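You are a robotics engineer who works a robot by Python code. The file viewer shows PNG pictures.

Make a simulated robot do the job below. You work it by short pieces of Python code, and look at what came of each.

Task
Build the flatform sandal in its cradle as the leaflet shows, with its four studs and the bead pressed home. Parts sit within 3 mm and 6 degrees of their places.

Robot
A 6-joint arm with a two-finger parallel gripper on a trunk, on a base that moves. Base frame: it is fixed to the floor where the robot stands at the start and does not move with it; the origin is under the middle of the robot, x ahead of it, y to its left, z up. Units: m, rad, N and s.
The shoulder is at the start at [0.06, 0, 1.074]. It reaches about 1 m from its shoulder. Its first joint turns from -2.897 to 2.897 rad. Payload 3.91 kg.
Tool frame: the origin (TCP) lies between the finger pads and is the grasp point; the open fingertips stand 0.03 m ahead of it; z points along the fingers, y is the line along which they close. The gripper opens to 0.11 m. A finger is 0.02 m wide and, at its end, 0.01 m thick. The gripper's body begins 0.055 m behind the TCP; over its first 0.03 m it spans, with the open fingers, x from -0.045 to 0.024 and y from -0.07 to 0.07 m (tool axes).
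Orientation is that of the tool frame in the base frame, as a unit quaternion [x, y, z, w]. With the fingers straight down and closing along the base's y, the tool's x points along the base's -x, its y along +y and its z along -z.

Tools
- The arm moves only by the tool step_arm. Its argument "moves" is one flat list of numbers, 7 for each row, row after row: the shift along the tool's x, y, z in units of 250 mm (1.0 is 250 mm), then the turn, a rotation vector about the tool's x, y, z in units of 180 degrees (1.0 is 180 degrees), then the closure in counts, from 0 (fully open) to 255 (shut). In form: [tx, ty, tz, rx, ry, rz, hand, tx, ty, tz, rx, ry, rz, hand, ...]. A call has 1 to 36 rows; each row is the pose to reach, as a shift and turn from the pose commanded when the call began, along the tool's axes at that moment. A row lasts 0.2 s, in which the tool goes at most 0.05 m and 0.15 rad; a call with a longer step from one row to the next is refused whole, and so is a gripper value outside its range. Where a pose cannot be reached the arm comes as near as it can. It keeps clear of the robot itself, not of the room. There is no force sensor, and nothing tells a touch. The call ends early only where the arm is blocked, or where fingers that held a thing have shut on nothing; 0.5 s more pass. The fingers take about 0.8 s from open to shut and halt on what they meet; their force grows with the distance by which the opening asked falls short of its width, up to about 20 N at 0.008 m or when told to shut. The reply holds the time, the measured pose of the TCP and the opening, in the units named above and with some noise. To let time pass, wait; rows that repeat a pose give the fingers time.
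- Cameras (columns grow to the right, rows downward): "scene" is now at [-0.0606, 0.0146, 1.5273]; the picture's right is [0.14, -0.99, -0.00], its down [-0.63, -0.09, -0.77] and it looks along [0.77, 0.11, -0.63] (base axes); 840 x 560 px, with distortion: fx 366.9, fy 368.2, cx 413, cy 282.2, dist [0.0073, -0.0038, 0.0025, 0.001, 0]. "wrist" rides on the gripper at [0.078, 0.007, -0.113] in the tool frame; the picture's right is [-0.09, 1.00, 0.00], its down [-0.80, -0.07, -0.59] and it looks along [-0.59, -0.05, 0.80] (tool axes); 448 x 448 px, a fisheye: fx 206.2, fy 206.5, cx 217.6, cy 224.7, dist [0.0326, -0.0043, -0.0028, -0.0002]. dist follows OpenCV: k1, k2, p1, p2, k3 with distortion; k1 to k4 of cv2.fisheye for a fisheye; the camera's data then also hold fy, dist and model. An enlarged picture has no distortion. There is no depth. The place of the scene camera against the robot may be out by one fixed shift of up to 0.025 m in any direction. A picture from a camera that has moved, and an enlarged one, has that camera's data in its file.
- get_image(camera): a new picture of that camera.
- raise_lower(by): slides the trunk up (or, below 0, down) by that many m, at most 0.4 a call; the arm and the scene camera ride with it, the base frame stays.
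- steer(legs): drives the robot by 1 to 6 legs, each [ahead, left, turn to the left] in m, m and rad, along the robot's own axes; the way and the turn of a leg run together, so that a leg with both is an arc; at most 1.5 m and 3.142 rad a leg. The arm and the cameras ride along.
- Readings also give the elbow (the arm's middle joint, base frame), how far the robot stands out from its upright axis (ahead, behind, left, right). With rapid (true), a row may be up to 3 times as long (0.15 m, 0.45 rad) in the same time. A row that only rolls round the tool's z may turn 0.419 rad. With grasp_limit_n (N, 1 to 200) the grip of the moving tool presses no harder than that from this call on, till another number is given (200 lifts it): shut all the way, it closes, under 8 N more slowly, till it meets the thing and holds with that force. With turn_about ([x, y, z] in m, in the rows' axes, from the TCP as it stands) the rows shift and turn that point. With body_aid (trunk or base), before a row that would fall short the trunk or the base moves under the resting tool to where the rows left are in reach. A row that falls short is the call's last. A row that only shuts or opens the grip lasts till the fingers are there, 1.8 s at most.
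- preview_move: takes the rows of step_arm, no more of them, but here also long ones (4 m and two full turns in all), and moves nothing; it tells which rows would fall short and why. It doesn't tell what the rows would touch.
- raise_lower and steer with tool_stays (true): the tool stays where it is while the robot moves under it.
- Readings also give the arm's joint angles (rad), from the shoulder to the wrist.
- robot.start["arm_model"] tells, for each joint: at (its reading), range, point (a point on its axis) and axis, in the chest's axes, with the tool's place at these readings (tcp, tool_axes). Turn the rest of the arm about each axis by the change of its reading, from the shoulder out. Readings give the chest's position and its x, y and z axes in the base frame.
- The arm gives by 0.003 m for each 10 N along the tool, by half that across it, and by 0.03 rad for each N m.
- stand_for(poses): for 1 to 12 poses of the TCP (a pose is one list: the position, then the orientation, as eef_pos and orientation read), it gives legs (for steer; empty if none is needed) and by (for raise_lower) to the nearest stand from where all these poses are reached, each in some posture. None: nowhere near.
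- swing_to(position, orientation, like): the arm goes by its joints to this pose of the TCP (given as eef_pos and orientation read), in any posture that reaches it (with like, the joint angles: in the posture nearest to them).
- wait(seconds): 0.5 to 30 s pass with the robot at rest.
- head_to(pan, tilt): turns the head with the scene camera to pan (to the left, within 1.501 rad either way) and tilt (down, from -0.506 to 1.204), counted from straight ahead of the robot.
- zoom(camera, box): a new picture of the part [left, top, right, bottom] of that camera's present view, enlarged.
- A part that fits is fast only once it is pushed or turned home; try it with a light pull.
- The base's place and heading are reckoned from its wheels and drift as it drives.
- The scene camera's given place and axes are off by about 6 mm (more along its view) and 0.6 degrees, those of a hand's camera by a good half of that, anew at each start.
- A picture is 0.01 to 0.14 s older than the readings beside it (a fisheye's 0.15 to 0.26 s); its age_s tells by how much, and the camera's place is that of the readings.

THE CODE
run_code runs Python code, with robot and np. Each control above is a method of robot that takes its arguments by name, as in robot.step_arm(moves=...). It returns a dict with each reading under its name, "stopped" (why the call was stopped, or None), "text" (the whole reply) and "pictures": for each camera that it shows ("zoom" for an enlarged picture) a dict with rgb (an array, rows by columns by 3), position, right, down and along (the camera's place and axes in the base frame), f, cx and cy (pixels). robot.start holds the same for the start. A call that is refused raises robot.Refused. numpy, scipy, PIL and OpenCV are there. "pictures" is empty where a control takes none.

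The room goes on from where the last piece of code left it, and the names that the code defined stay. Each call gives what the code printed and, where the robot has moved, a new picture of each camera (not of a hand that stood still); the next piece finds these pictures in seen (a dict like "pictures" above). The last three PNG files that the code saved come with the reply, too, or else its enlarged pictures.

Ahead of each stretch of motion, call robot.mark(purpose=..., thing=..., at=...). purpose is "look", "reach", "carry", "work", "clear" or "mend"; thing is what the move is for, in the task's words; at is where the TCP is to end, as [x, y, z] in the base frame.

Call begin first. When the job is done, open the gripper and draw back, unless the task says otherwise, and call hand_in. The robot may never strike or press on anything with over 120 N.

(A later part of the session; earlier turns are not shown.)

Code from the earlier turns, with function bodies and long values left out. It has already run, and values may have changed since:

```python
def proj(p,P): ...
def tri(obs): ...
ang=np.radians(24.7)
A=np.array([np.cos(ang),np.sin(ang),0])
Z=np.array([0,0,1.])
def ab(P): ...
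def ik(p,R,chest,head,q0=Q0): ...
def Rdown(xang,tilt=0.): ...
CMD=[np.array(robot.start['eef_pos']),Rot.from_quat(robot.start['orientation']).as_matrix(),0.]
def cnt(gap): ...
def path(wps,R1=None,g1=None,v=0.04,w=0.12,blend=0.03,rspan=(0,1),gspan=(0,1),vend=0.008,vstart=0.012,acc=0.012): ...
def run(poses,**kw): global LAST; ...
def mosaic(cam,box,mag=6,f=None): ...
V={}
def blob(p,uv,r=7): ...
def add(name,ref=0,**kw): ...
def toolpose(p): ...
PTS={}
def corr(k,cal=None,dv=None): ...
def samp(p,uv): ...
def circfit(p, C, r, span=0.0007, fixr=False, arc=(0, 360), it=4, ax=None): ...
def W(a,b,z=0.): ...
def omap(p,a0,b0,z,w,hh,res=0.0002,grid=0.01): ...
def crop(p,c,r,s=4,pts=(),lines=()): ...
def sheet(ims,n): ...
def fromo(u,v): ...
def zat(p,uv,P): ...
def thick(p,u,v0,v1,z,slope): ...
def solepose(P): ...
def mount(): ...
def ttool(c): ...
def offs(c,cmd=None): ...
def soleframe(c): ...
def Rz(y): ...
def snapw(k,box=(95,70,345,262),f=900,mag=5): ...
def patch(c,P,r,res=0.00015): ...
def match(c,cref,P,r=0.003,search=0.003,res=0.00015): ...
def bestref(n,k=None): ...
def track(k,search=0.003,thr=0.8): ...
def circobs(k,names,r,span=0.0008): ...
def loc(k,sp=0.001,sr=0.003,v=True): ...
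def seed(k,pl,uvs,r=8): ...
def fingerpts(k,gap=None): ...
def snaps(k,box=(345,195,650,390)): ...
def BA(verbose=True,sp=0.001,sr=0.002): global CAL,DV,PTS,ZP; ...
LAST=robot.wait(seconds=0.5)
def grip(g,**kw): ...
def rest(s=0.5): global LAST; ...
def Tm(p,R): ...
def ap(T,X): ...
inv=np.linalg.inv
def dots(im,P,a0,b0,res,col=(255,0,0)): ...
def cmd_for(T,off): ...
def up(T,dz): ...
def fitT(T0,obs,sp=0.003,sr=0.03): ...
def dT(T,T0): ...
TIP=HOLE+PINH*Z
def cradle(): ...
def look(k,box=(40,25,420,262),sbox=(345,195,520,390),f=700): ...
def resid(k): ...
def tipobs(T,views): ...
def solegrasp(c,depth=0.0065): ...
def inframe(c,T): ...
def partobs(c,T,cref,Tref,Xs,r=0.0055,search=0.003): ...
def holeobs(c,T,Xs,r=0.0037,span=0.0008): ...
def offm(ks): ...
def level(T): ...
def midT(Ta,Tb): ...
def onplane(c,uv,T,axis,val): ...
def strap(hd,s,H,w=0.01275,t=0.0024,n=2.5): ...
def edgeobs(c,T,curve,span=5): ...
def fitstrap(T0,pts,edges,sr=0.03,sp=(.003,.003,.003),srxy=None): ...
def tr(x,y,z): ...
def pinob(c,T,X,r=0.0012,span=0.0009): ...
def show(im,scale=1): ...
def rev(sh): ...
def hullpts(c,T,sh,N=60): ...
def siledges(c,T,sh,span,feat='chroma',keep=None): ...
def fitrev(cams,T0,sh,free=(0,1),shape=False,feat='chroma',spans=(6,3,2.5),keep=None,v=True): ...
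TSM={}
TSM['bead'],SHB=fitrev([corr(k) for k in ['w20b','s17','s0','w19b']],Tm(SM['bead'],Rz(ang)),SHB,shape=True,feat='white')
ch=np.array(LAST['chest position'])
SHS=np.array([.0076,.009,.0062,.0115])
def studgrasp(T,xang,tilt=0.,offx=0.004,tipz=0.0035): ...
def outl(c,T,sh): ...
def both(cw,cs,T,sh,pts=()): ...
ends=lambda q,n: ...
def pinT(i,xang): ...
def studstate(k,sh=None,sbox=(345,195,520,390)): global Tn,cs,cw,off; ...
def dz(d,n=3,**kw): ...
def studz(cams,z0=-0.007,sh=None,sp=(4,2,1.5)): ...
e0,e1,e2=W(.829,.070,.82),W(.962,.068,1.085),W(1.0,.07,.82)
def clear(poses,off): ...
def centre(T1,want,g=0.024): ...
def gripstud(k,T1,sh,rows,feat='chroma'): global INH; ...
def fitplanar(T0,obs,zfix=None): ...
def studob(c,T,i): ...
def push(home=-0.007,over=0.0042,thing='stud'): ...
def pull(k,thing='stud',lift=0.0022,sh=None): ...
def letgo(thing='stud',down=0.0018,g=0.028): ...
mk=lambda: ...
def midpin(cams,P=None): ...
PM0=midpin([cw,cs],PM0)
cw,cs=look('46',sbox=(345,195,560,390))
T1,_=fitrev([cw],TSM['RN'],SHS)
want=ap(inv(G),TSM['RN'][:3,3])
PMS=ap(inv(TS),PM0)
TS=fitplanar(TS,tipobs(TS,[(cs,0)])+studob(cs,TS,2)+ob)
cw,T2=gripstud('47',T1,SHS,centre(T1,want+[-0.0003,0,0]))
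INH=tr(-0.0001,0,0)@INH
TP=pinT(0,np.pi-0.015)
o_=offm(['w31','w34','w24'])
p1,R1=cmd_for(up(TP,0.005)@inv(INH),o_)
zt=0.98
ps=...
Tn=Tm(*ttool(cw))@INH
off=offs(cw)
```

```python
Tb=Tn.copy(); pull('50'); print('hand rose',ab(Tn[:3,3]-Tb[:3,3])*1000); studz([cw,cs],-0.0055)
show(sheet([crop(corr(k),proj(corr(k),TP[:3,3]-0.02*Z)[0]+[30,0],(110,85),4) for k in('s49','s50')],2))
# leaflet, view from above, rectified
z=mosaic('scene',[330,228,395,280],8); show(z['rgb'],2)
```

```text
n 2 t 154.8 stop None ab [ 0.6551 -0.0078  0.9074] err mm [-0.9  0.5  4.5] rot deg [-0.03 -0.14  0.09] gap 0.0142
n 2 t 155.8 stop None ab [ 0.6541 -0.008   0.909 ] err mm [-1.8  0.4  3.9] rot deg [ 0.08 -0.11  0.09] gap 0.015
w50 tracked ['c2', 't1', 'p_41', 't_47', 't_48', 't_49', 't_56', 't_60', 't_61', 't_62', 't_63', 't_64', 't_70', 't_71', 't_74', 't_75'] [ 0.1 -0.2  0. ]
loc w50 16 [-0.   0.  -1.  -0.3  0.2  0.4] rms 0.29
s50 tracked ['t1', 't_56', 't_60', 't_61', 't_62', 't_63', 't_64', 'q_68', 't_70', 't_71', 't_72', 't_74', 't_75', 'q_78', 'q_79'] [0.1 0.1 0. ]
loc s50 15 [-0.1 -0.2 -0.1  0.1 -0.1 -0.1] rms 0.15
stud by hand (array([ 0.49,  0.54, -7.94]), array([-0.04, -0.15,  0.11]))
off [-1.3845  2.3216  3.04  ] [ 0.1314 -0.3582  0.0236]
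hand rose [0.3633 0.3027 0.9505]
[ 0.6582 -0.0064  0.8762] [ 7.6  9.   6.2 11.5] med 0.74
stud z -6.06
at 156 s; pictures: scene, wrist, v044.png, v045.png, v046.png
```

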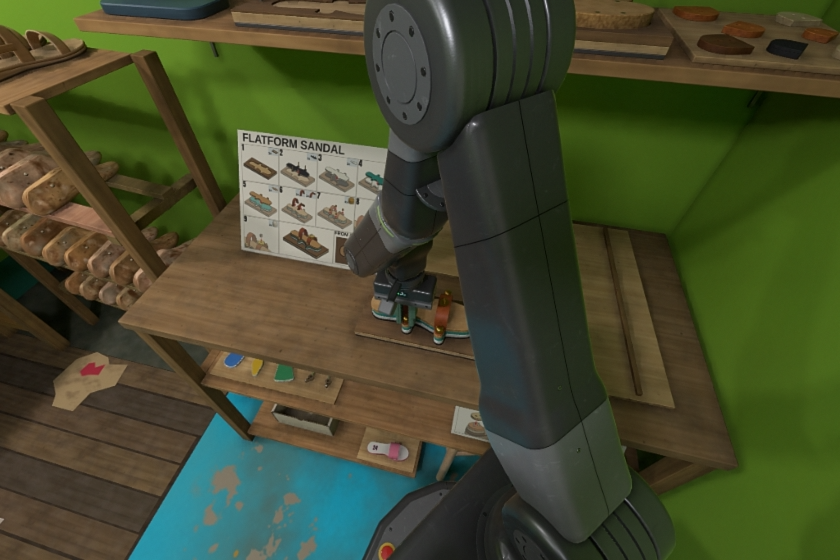

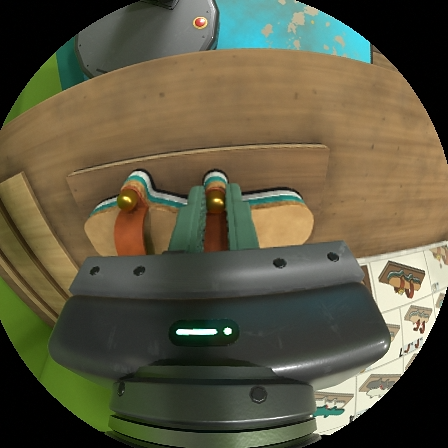

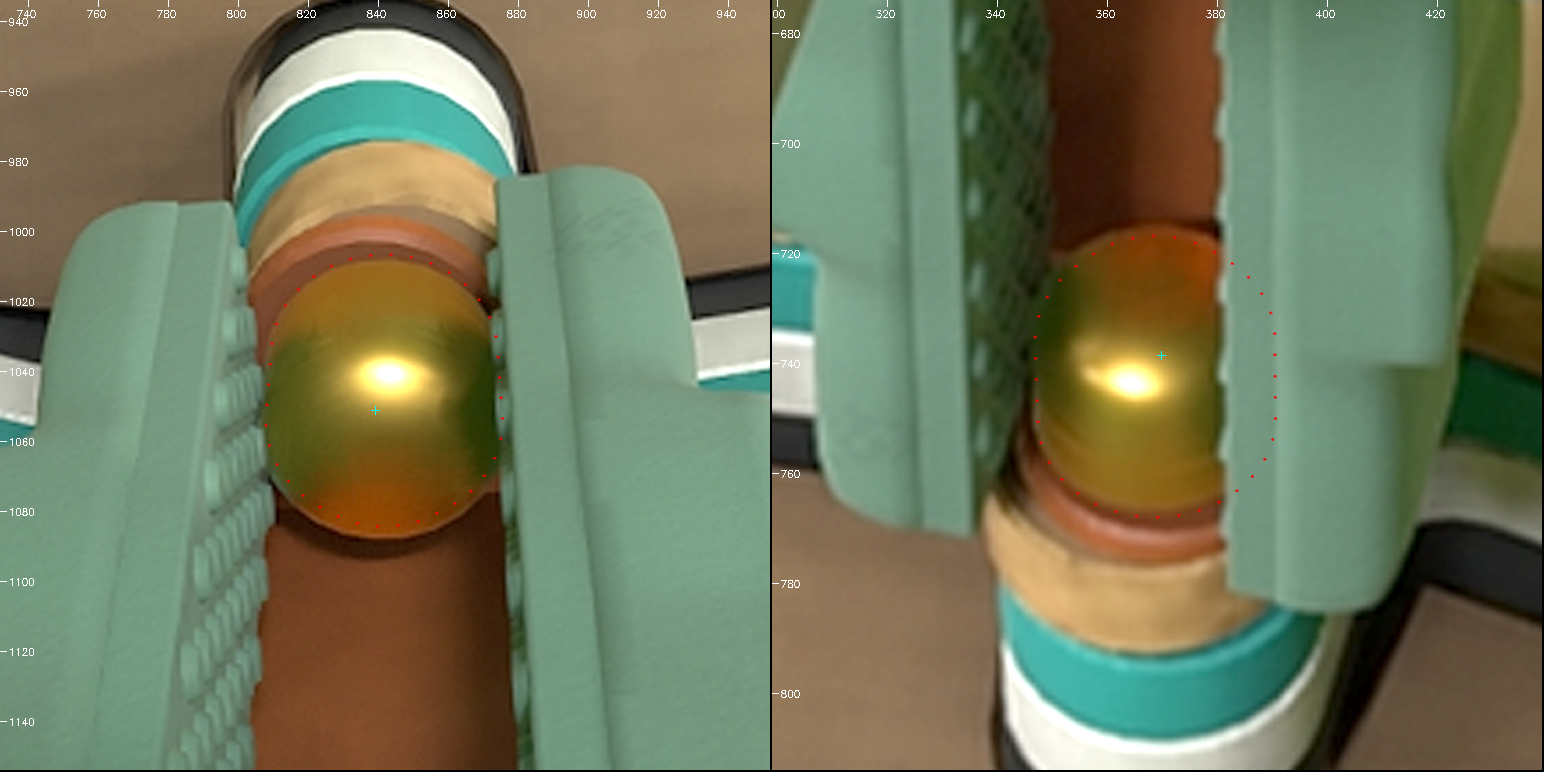

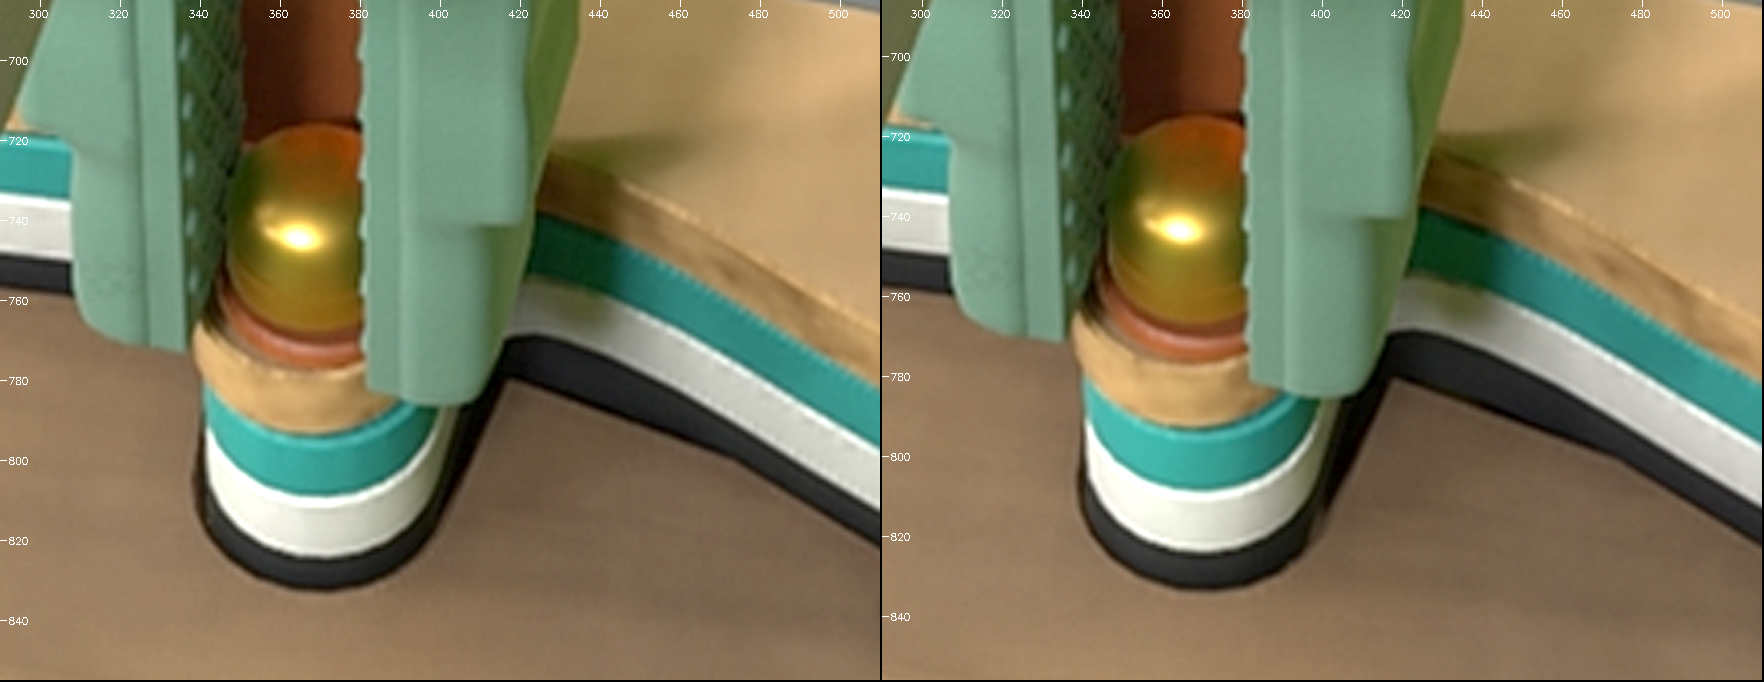

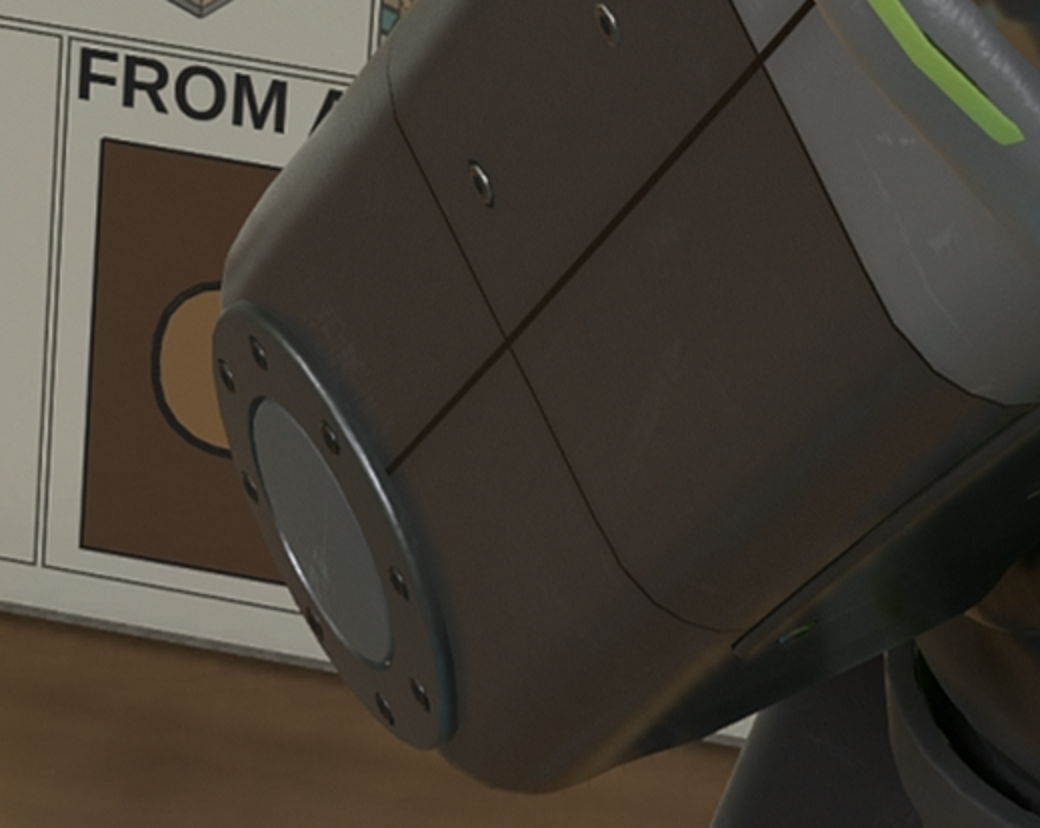

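```python
s2=corr('s2'); u_=(e1-e0)/np.linalg.norm(e1-e0); v_=W(0.0034,0.417,0.0008); v_/=-np.linalg.norm(v_)
gx,gy=np.meshgrid(np.arange(-0.12,0,0.00015),np.arange(0.09,-0.005,-0.00015)); Q=e0+gx[...,None]*v_+gy[...,None]*u_
imA=samp(s2,proj(s2,Q.reshape(-1,3)).reshape(*gx.shape,2)); c44=corr('w44'); imB=samp(c44,proj(c44,Q.reshape(-1,3)).reshape(*gx.shape,2))
show(sheet([np.clip(imA*1.8,0,255).astype(np.uint8),imB.astype(np.uint8)],2))
c46,c29=corr('w46'),corr('w29'); PF=PTS['fl'].copy()
for it in range(3):
    ob=[]
    for c in(c46,c29,corr('w19b'),corr('w20b')):
        C,r_,e=circfit(c,PF,0.0043,0.0005); ob.append((c,proj(c,C)[0]))
    PF,e=tri(ob)
print(ab(PF),e,PF[2]-ZP['q'])
a_,b_,_=ab(PF); show(sheet([omap(c,a_,b_,PF[2],0.06,0.06,0.00008,0.005) for c in(c46,c29)],2))
```

```text
[ 1.0449 -0.0752  0.8365] [0.0001, 0.0001, 0.0001, 0.0001] 0.008056575503372132
at 156 s; pictures: v047.png, v048.png
```

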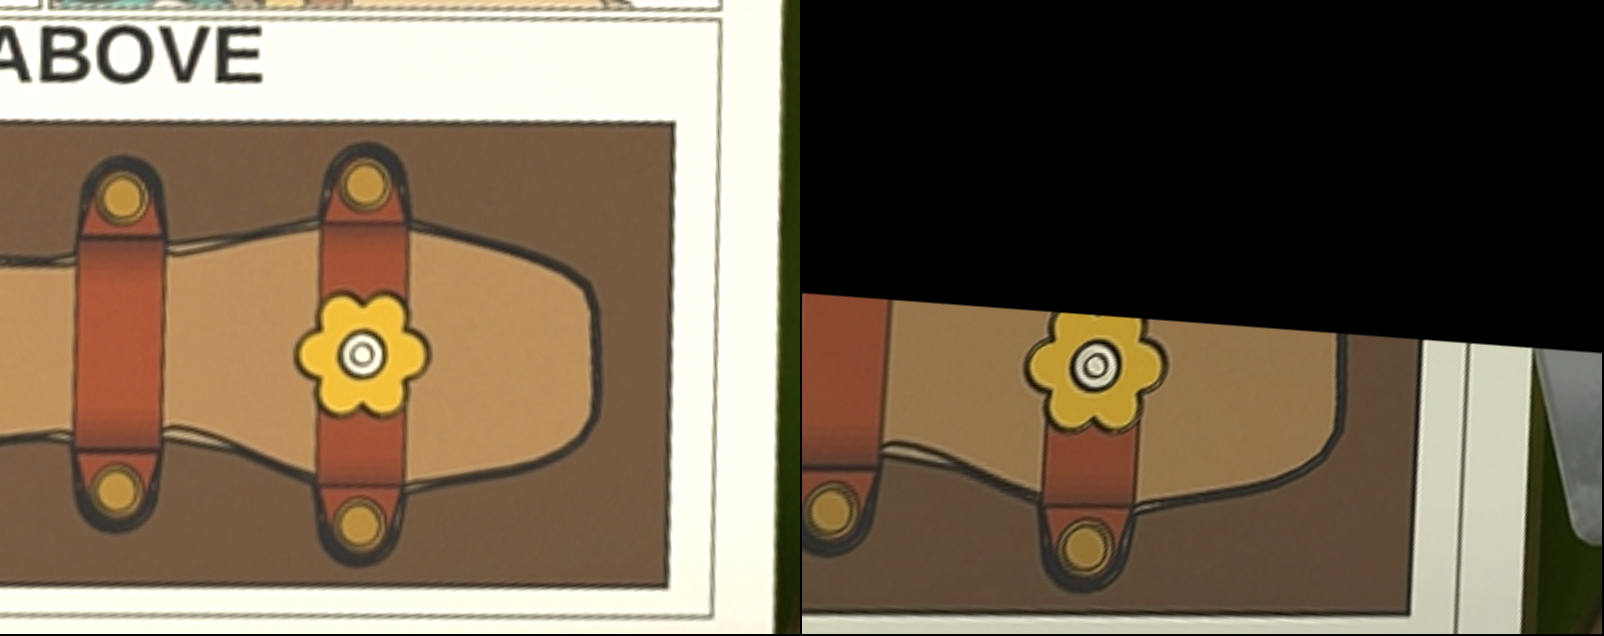

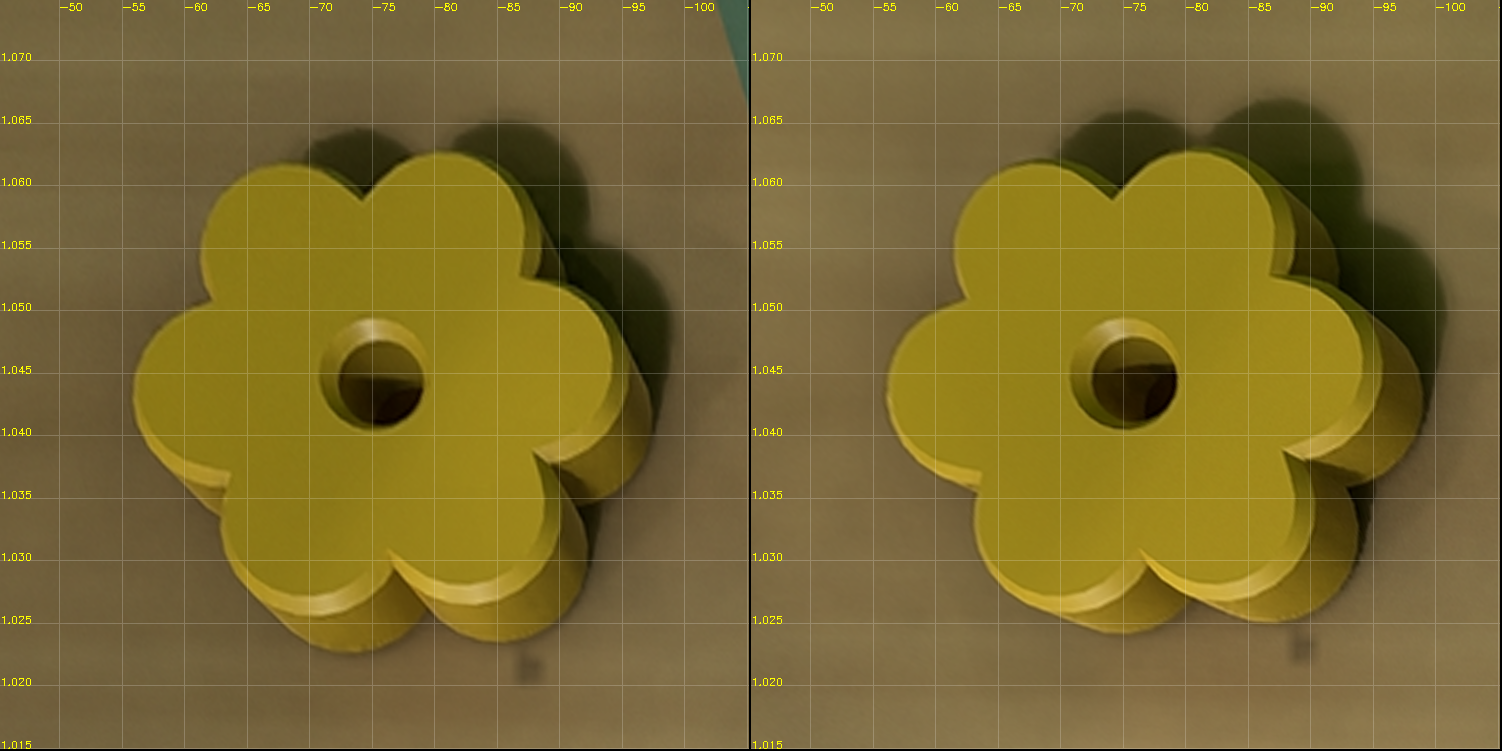

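```python
TF=Tm(PF,Rz(ang+np.radians(4.4)))     # origin: top face centre, x through a notch
G=TF@Tm([0,0,0.03-0.0055],Rdown(np.radians(150))); o_=offm(['w46','w47','w41','w25']); p1,R1=cmd_for(G,o_); zt=0.975
mk=lambda:path([np.r_[(CMD[0]-0.004*A)[:2],zt],W(0.76,-0.045,zt),W(0.93,-0.085,0.925),np.r_[p1[:2],0.89],p1],R1,cnt(0.052),rspan=(0.2,0.85),gspan=(0.3,0.7),vend=0.004,vstart=0.008,blend=0.018)
clear(mk(),o_)
letgo(down=0.0008); ps=mk()
robot.mark(purpose='reach',thing='flower',at=G[:3,3].tolist())
run(ps); rest()
cw,cs=look('51',sbox=(345,195,560,390)); print(dT(Tm(*ttool(cw)),G)); off=offs(cw); print(ab(off[0])*1000,np.degrees(ab(off[1])))
C,r_,e=circfit(cw,PF,0.0043,0.0006); print(ab(C-PF)*1000,r_,e); T1=Tm(C,TF[:3,:3]); want=ap(inv(G),PF); print(ap(inv(Tm(*ttool(cw))),C),want)
NOTCH=np.array([[0.014*np.cos(t),0.014*np.sin(t),0] for t in np.radians(np.arange(0,360,60))]+[[0,0,0]])
show(crop(cw,proj(cw,C)[0],(190,130),4,ap(T1,NOTCH))); show(V['s51']['rgb'],0.8)
```

```text
least room (np.float64(0.045), 0, np.float64(0.0), np.float64(0.8), np.float64(1.2)) max ik err 0.0 min elbow 0.44 min j5 0.69
n 2 t 157.1 stop None ab [ 0.6535 -0.0081  0.9087] err mm [-2.4  0.2  4.4] rot deg [ 0.11 -0.22  0.09] gap 0.0281
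n 16 t 161.9 stop None ab [ 1.0461 -0.0774  0.859 ] err mm [0.5 1.5 3. ] rot deg [-0.02  0.06  0.19] gap 0.0534
w51 tracked ['q_66', 'q_78', 'q_79', 'q_81', 'q_82', 'q_84', 'q_85', 'q_86', 'q_87', 'q_88', 'q_89'] [-0.1 -0.   0. ]
loc w51 11 [ 0.2  0.  -0.6  0.2 -0.5 -3.6] rms 0.33
s51 tracked ['c2', 't1', 'p_43', 't_56', 't_59', 't_60', 't_61', 't_62', 't_63', 't_64', 'q_66', 'q_67', 'q_68', 'q_69', 't_70', 't_71', 't_72', 't_74', 't_75', 'c_76', 'q_78', 'q_79', 'q_83', 'q_84', 'q_85', 'q_88'] [-0.   0.1  0. ]
loc s51 26 [-0.1  0.3 -0.  -0.2 -0.1 -0.7] rms 0.28
(array([-0.03, -1.39, -1.94]), array([-0.18,  0.17, -0.03]))
[-0.7137  2.2891  3.0599] [-0.0141  0.0272 -0.0542]
[-0.1207  0.1336  0.    ] 0.004451526671390379 2.751360440359299e-05
[0.0007 0.0014 0.0226] [ 0.     -0.      0.0245]
at 162 s; pictures: scene, wrist, v049.png, v050.png
```

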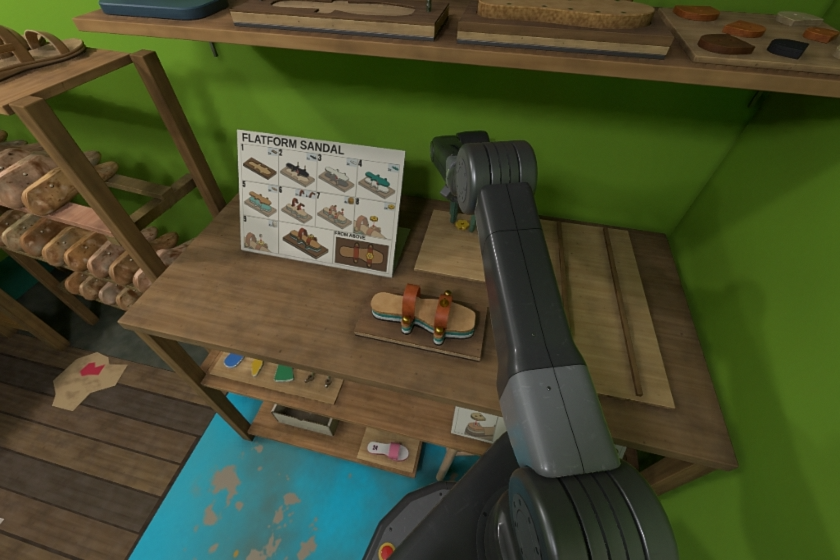

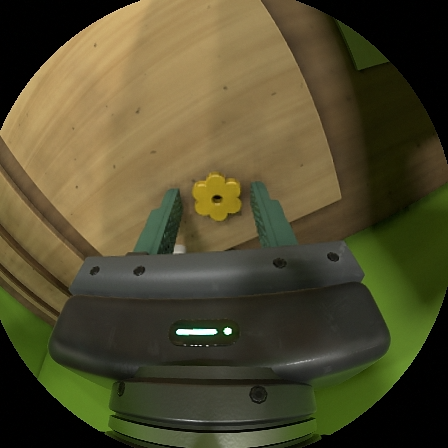

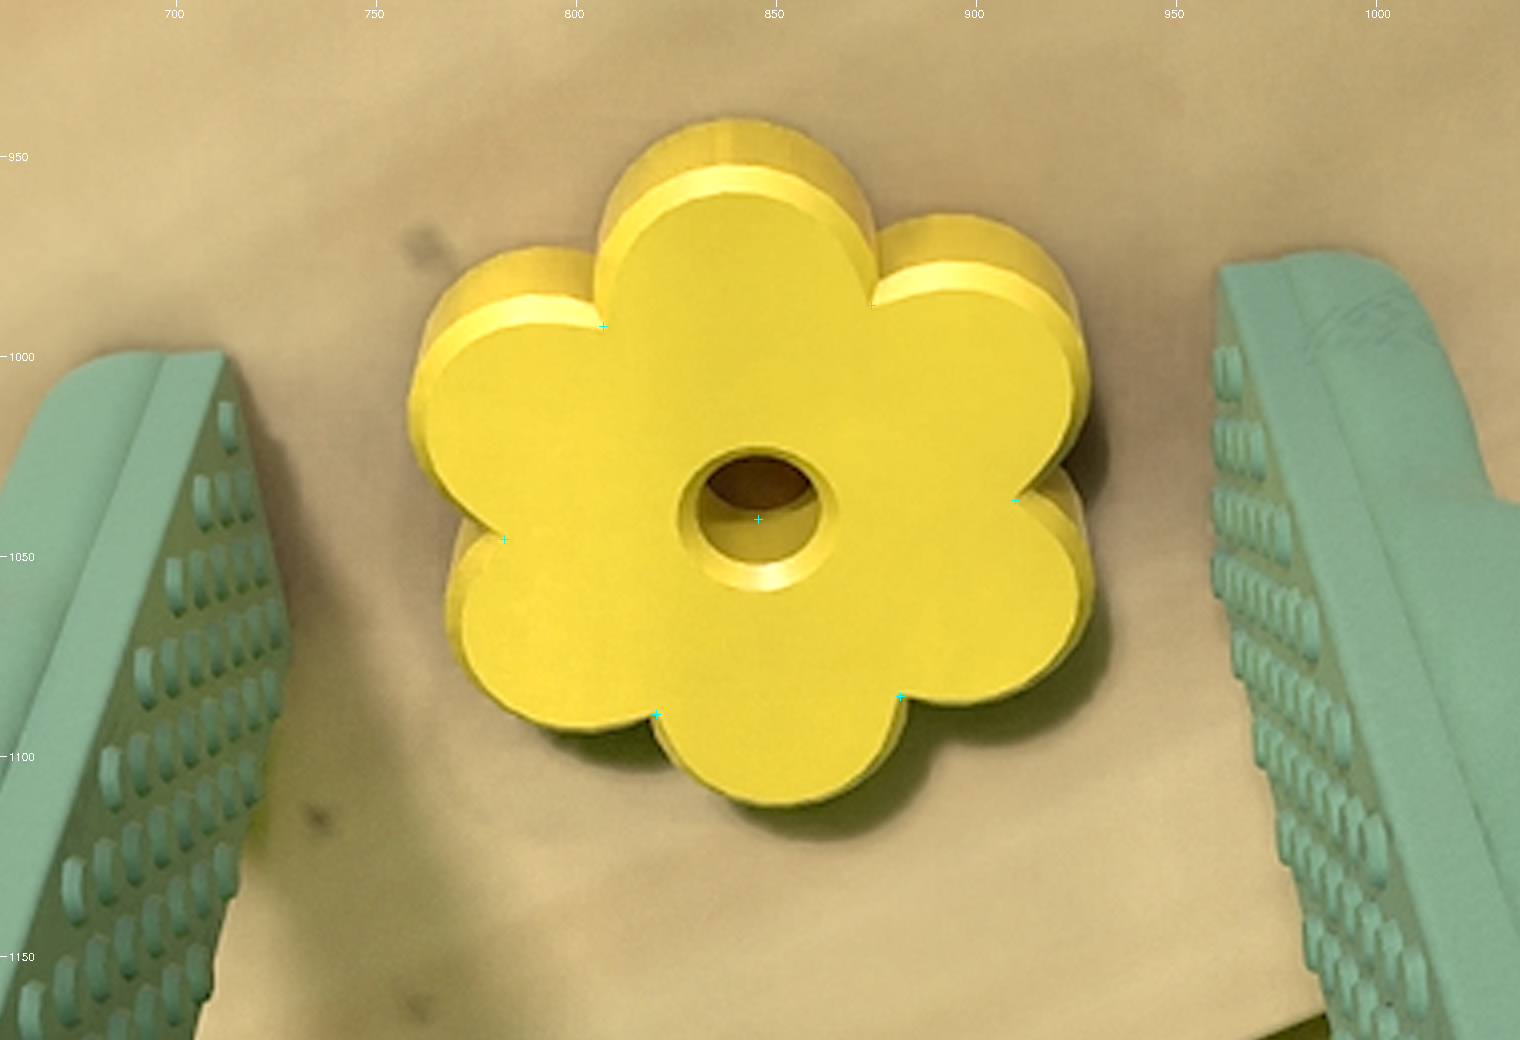

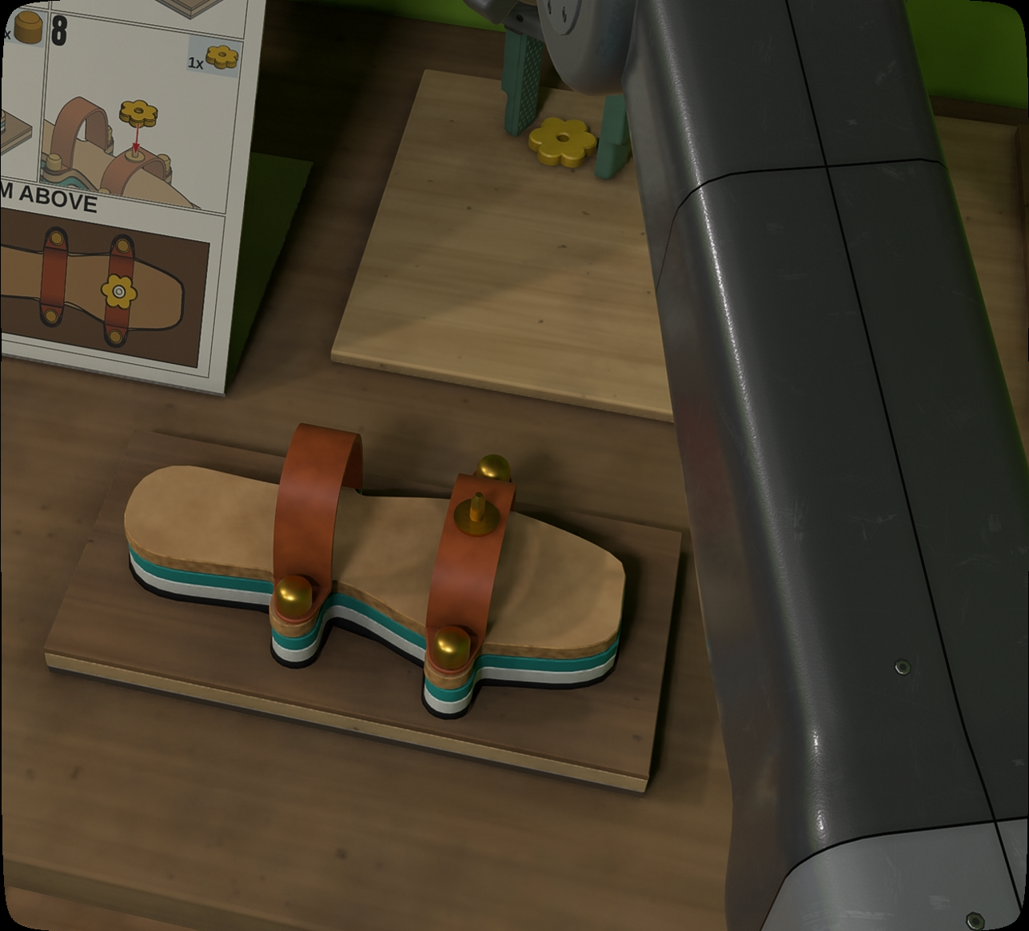

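```python
PMID,r_,e=circfit(cs,PM0,0.00135,0.0008,fixr=True); print('mid pin',ab(PMID),e)
run(centre(T1,want,0.047),grasp_limit_n=200); rest(); cw,_=look('52',sbox=None); Tt=Tm(*ttool(cw))
x=ap(inv(Tt),T1[:3,3]); x[1]=0; C0=ap(Tt,x); C0[2]=PF[2]; C,r_,e=circfit(cw,C0,0.00445,0.0006); print(ab(C-PF)*1000,r_,e)
T2=Tm(C,Rz(np.arctan2(Tt[1,0],Tt[0,0])-np.radians(150))); INH=inv(Tt)@T2; print(INH[:3,3],LAST['finger_gap']); im0=crop(cw,proj(cw,C)[0],(130,110),3,ap(T2,NOTCH))
assert 0.033<LAST['finger_gap']<0.039
TP=Tm(PMID,TS[:3,:3]); o_=offm(['w27','w28','w43']); p1,R1=cmd_for(up(TP,0.008+0.005)@inv(INH),o_); zt=p1[2]+0.02
ps=path([CMD[0]+0.04*Z,np.r_[0.3*CMD[0][:2]+0.7*p1[:2],zt],np.r_[p1[:2],zt],p1],R1,rspan=(0.2,0.8),vstart=0.008,vend=0.004,acc=0.01,blend=0.02); clear(ps,o_)
robot.mark(purpose='carry',thing='flower',at=(up(TP,-0.0063)@inv(INH))[:3,3].tolist())
run(ps); rest()
cw,cs=look('53'); Tn=Tm(*ttool(cw))@INH; print(dT(Tn,TP)); off=offs(cw); print(ab(off[0])*1000,np.degrees(ab(off[1])))
show(sheet([im0,crop(cw,proj(cw,Tn[:3,3])[0],(130,110),3,ap(Tn,NOTCH))],2)); show(crop(cs,proj(cs,Tn[:3,3])[0]+[0,30],(130,110),3,list(ap(Tn,NOTCH))+[PMID]))
```

```text
mid pin [ 0.6971 -0.0782  0.9236] 0.00012300189709149264
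shift [-0.0223  1.5994  1.9382]
n 2 t 163.3 stop None ab [ 1.046  -0.0748  0.8617] err mm [0.5 2.4 3.8] rot deg [ 0.1  -0.05  0.08] gap 0.0324
w52 tracked ['q_66', 'q_78', 'q_79', 'q_84', 'q_85', 'q_86', 'q_87', 'q_88', 'q_89'] [-0.5 -0.4  0. ]
loc w52 9 [ 0.4  1.3  0.6 -2.6  0.7 -1.2] rms 0.31
[0.2859 0.5004 0.    ] 0.004458911247961926 2.4522397870433994e-05
[-0.0005  0.      0.0247] 0.0324
Traceback (most recent call last):
  File "code90", line 6, in <module>
    assert 0.033<LAST['finger_gap']<0.039
           ^^^^^^^^^^^^^^^^^^^^^^^^^^^^^^
AssertionError
at 164 s; pictures: scene, wrist, 1894_zoom.png, 1895_zoom.png, 1896_zoom.png
```

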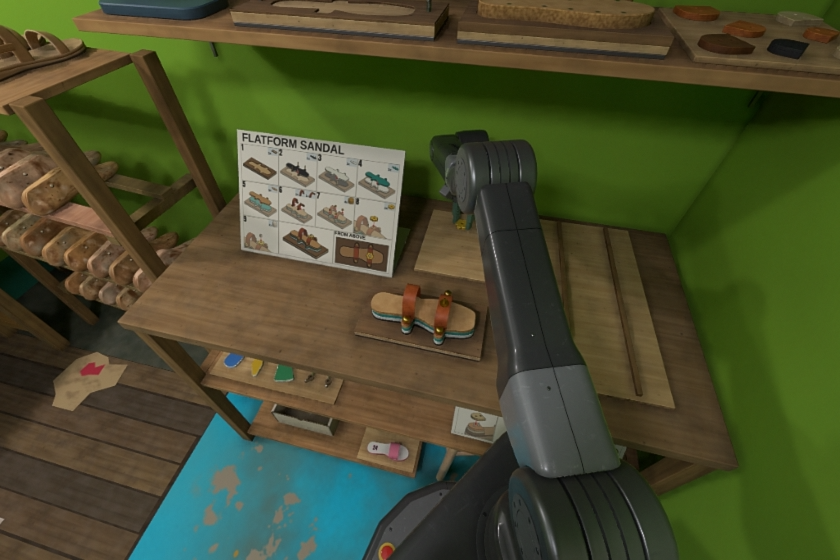

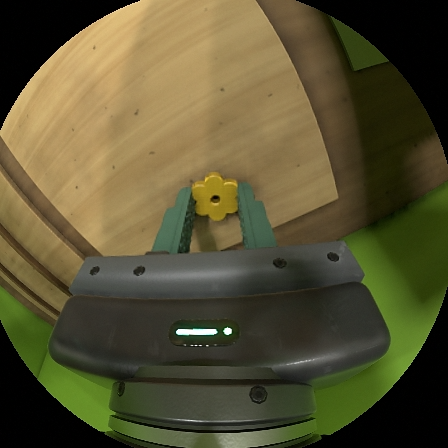

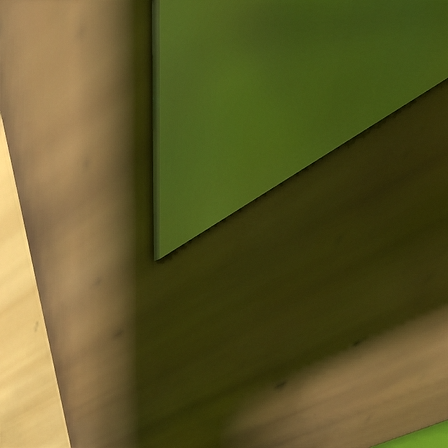

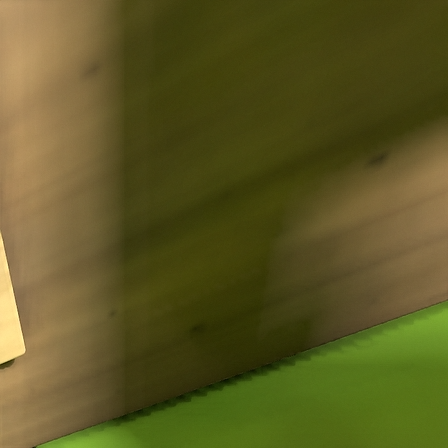

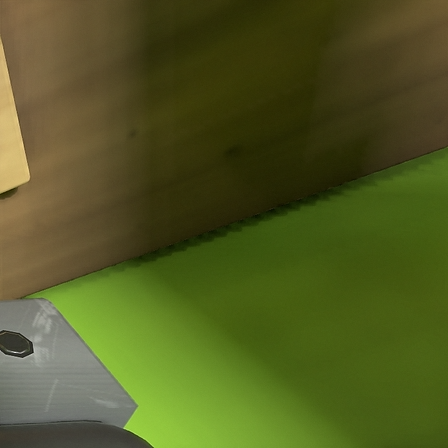

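```python
show(crop(cw,proj(cw,C)[0],(130,110),4.5,ap(T2,NOTCH)))
```

```text
at 164 s; pictures: v051.png
```

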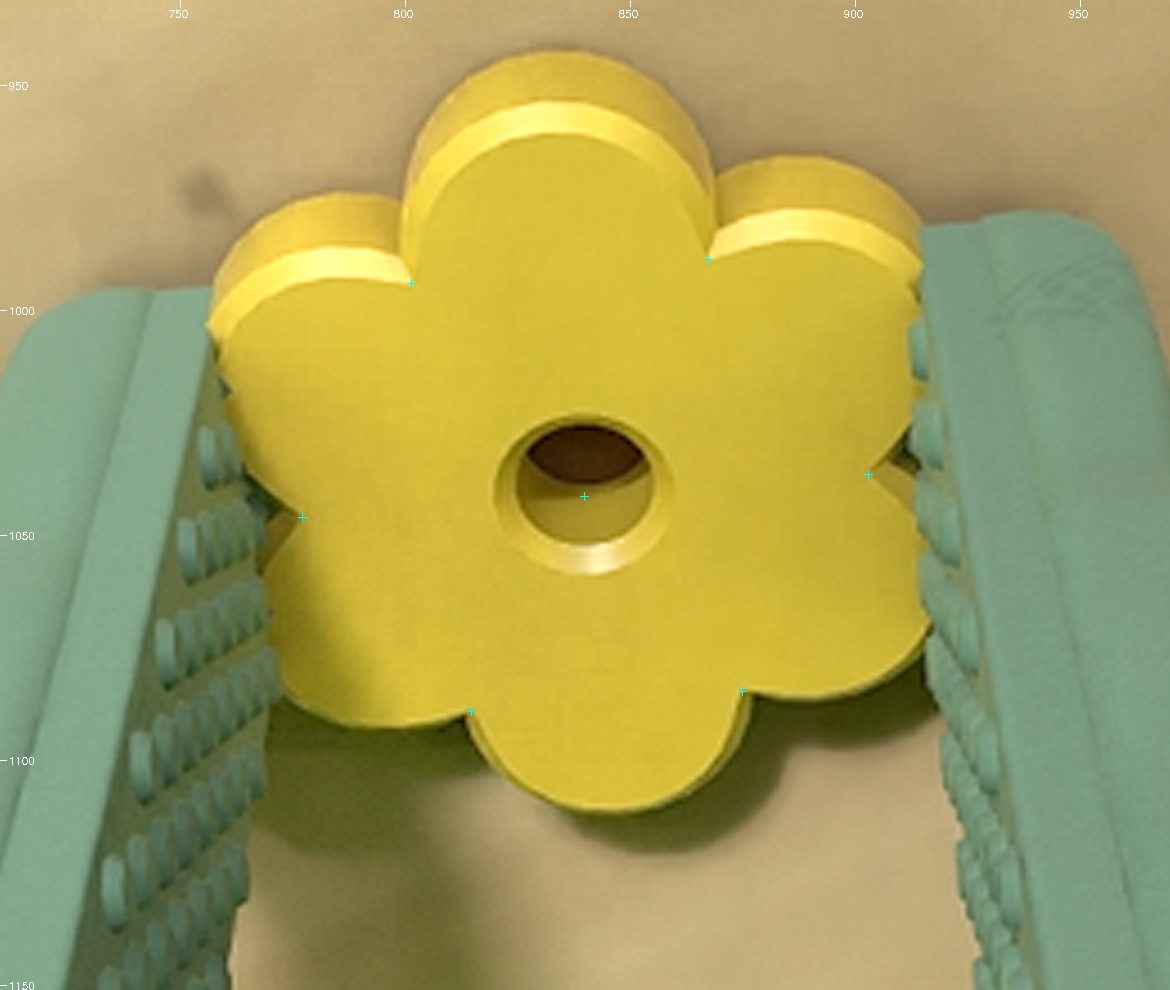

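```python
TP=Tm(PMID,TS[:3,:3]); o_=offm(['w27','w28','w43']); p1,R1=cmd_for(up(TP,0.008+0.005)@inv(INH),o_); zt=p1[2]+0.02
ps=path([CMD[0]+0.04*Z,np.r_[0.3*CMD[0][:2]+0.7*p1[:2],zt],np.r_[p1[:2],zt],p1],R1,rspan=(0.2,0.8),vstart=0.008,vend=0.004,acc=0.01,blend=0.02); clear(ps,o_)
robot.mark(purpose='carry',thing='flower',at=(up(TP,-0.0063)@inv(INH))[:3,3].tolist())
run(ps); rest()
cw,cs=look('53'); Tn=Tm(*ttool(cw))@INH; print(dT(Tn,TP)); off=offs(cw); print(ab(off[0])*1000,np.degrees(ab(off[1])))
show(sheet([crop(cw,proj(cw,Tn[:3,3])[0],(130,110),3.3,list(ap(Tn,NOTCH))+[PMID]),crop(cs,proj(cs,Tn[:3,3])[0]+[0,30],(130,110),3.3,list(ap(Tn,NOTCH))+[PMID])],2))
```

```text
least room (np.float64(0.046), 0, np.float64(0.0), np.float64(0.61), np.float64(1.3)) max ik err 0.0 min elbow 0.45 min j5 0.78
n 14 t 166.9 stop None ab [ 0.6952 -0.079   0.9621] err mm [-2.8  1.9  5.4] rot deg [-0.05 -0.11  0.27] gap 0.0323
w53 tracked ['c2', 'c3', 't1', 'p2', 'p_41', 't_47', 't_48', 't_49', 'c_52', 'c_53', 't_58', 't_59', 't_60', 't_62', 't_63', 't_64', 't_65', 'q_67', 'q_68', 't_72', 't_74', 't_75'] [-1.2  0.7  0. ]
loc w53 22 [ 0.7  0.4 -0.3 -1.6 -2.5 -0.7] rms 0.32
s53 tracked ['c2', 't1', 't_56', 't_59', 't_60', 't_61', 't_62', 't_63', 't_64', 't_70', 't_71', 't_72', 't_74', 't_75', 'c_76', 'q_77', 'q_86', 'q_87', 'q_89'] [0.1 0.1 0. ]
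loc s53 19 [ 0.3  0.   0.4  0.1  0.8 -0.6] rms 0.19
(array([-1.53, -0.55, 13.86]), array([-0.17,  0.01,  0.07]))
[-2.8372  2.4971  5.4724] [-0.0481 -0.1176  0.1885]
at 167 s; pictures: scene, wrist, v052.png
```

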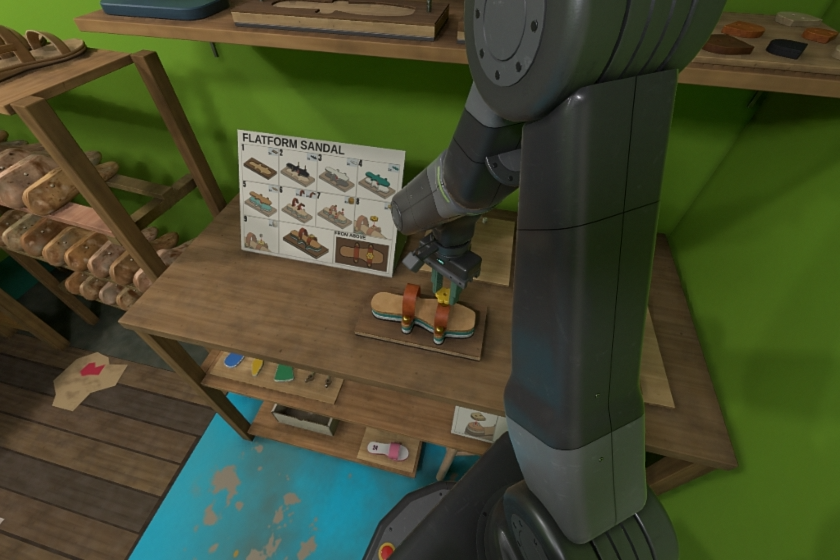

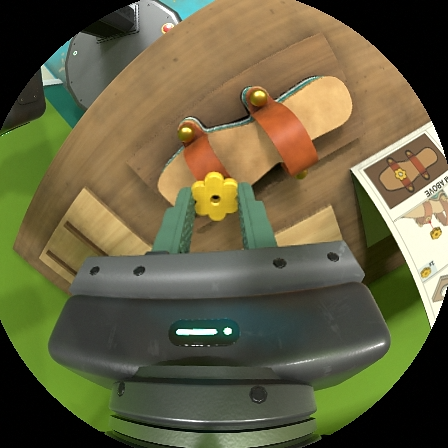

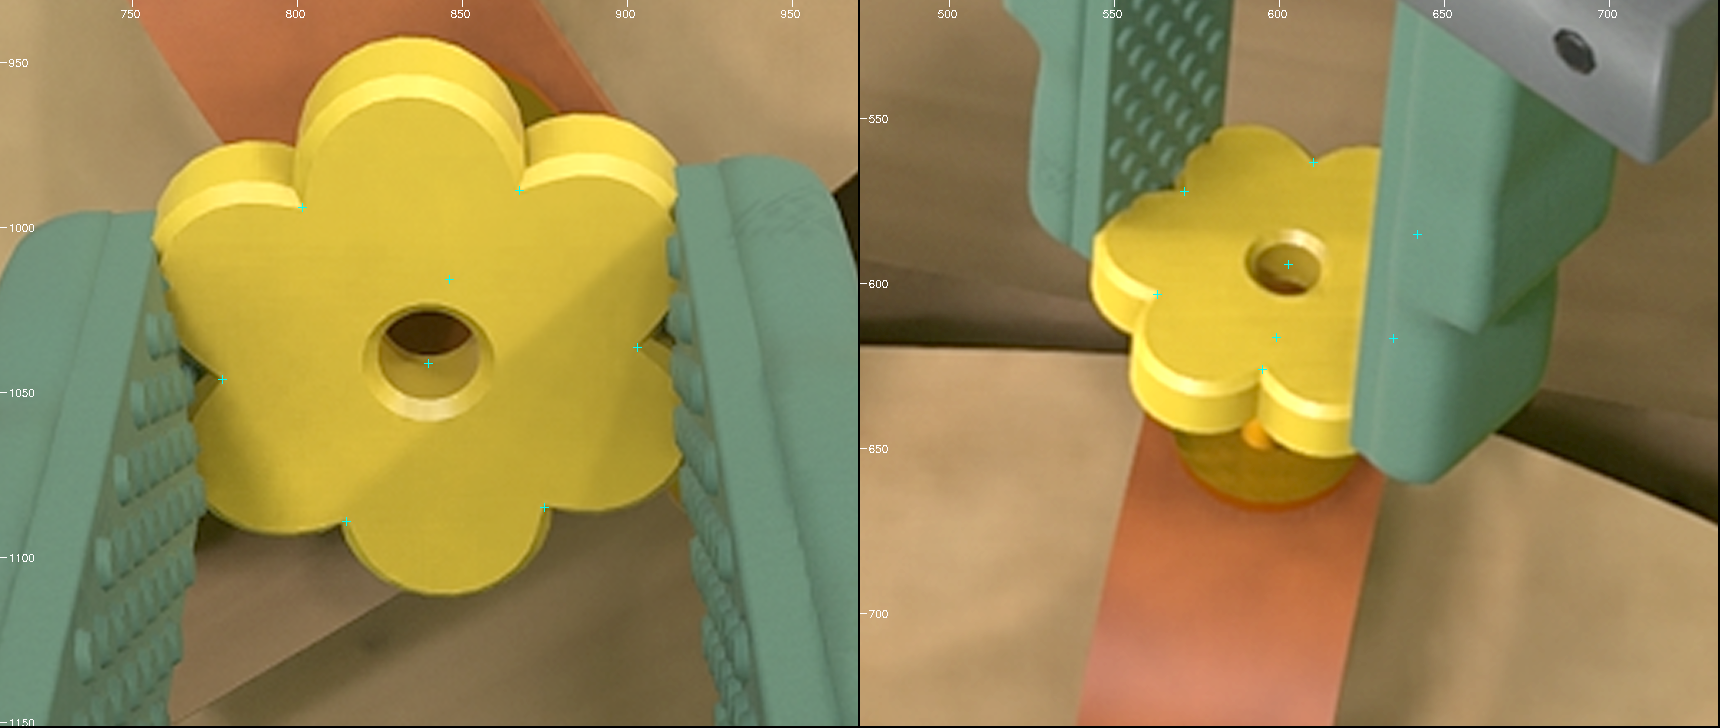

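```python
o_=offm(['w53','w53','w53','w28','w27']); p1,R1=cmd_for(up(TP,-0.0063)@inv(INH),o_)
run(path([np.r_[p1[:2],CMD[0][2]-0.001],p1],R1,v=0.004,vstart=0.0015,vend=0.0015,acc=0.001,blend=0.001,rspan=(0,0.15))); rest()
cw,cs=look('54'); Tn=Tm(*ttool(cw))@INH; print(dT(Tn,TP)); off=offs(cw); print(ab(off[0])*1000,np.degrees(ab(off[1])))
show(sheet([crop(cw,proj(cw,Tn[:3,3])[0],(130,110),3.3,list(ap(Tn,NOTCH))+[PMID]),crop(cs,proj(cs,Tn[:3,3])[0]+[0,30],(130,110),3.3,list(ap(Tn,NOTCH))+[PMID])],2))
PMID=midpin([cw,cs],PMID)
TB0,SHB=fitrev([corr('w29'),corr('w20b'),corr('s17'),corr('s0')],TSM['bead'],SHB,shape=True,feat='white')
for ti in(0,6,10):
    G=studgrasp(TB0,np.radians(172),np.radians(ti),0,0.0042); print(ti,ik(G[:3,3]+0.03*Z,G[:3,:3],ch,-0.181),ab(ap(G,[[-.045,.07,-.055],[-.045,-.07,-.055]]))[:,0]); G=studgrasp(Tm(PMID,np.eye(3)),np.radians(172),np.radians(ti),0,0); print(ik(G[:3,3],G[:3,:3],ch,-0.181))
```

```text
n 7 t 169.7 stop None ab [ 0.6977 -0.0776  0.9411] err mm [-1.3  3.1  4.2] rot deg [-0.01 -0.05  0.23] gap 0.0324
w54 tracked ['c2', 't1', 'p2', 'p_41', 't_47', 't_48', 't_49', 'c_52', 'c_53', 't_58', 't_59', 't_60', 't_62', 't_63', 't_72', 't_75'] [-0.5 -0.4  0. ]
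loc w54 16 [ 0.4  0.8  0.4 -0.7  0.9 -0.2] rms 0.25
s54 tracked ['c2', 't1', 't_56', 't_58', 't_60', 't_61', 't_62', 't_63', 't_64', 't_70', 't_71', 't_72', 't_74', 't_75', 'c_76', 'q_77', 'q_86', 'q_87', 'q_89'] [0.  0.1 0. ]
loc s54 19 [ 0.4  0.4  0.4 -0.4  0.9 -0.6] rms 0.32
(array([ 0.53,  0.18, -7.54]), array([-0.15,  0.03,  0.06]))
[-1.7632  2.9365  3.8412] [-0.1108 -0.1046  0.2567]
mid pin [ 0.697  -0.078   0.9233] [0.0, 0.0]
[ 1.0768 -0.1364  0.8284] [ 6.94  7.98  4.04 13.52] med 0.37
0 (array([-0.8733,  1.4039,  0.    ,  0.2995,  0.0009,  1.4382,  0.4007]), np.float64(9.335663019108134e-10)) [1.1311 1.1116]
(array([-1.2401,  0.615 ,  0.    ,  1.7678,  0.0012,  0.7584,  0.7667]), np.float64(1.7879520664840706e-10))
6 (array([-0.8862,  1.3217,  0.    ,  0.4916, -0.0437,  1.2327,  0.4262]), np.float64(6.453860416910886e-12)) [1.122  1.1025]
(array([-1.2815,  0.5909,  0.    ,  1.8487, -0.1268,  0.633 ,  0.9087]), np.float64(4.558017321660482e-09))
10 (array([-0.8949,  1.2793,  0.    ,  0.5983, -0.0788,  1.1059,  0.4522]), np.float64(4.091057930623202e-10)) [1.1158 1.0963]
(array([-1.3081,  0.5797,  0.    ,  1.9074, -0.2474,  0.5501,  1.0401]), np.float64(1.2025866352690322e-13))
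at 170 s; pictures: scene, wrist, v053.png
```

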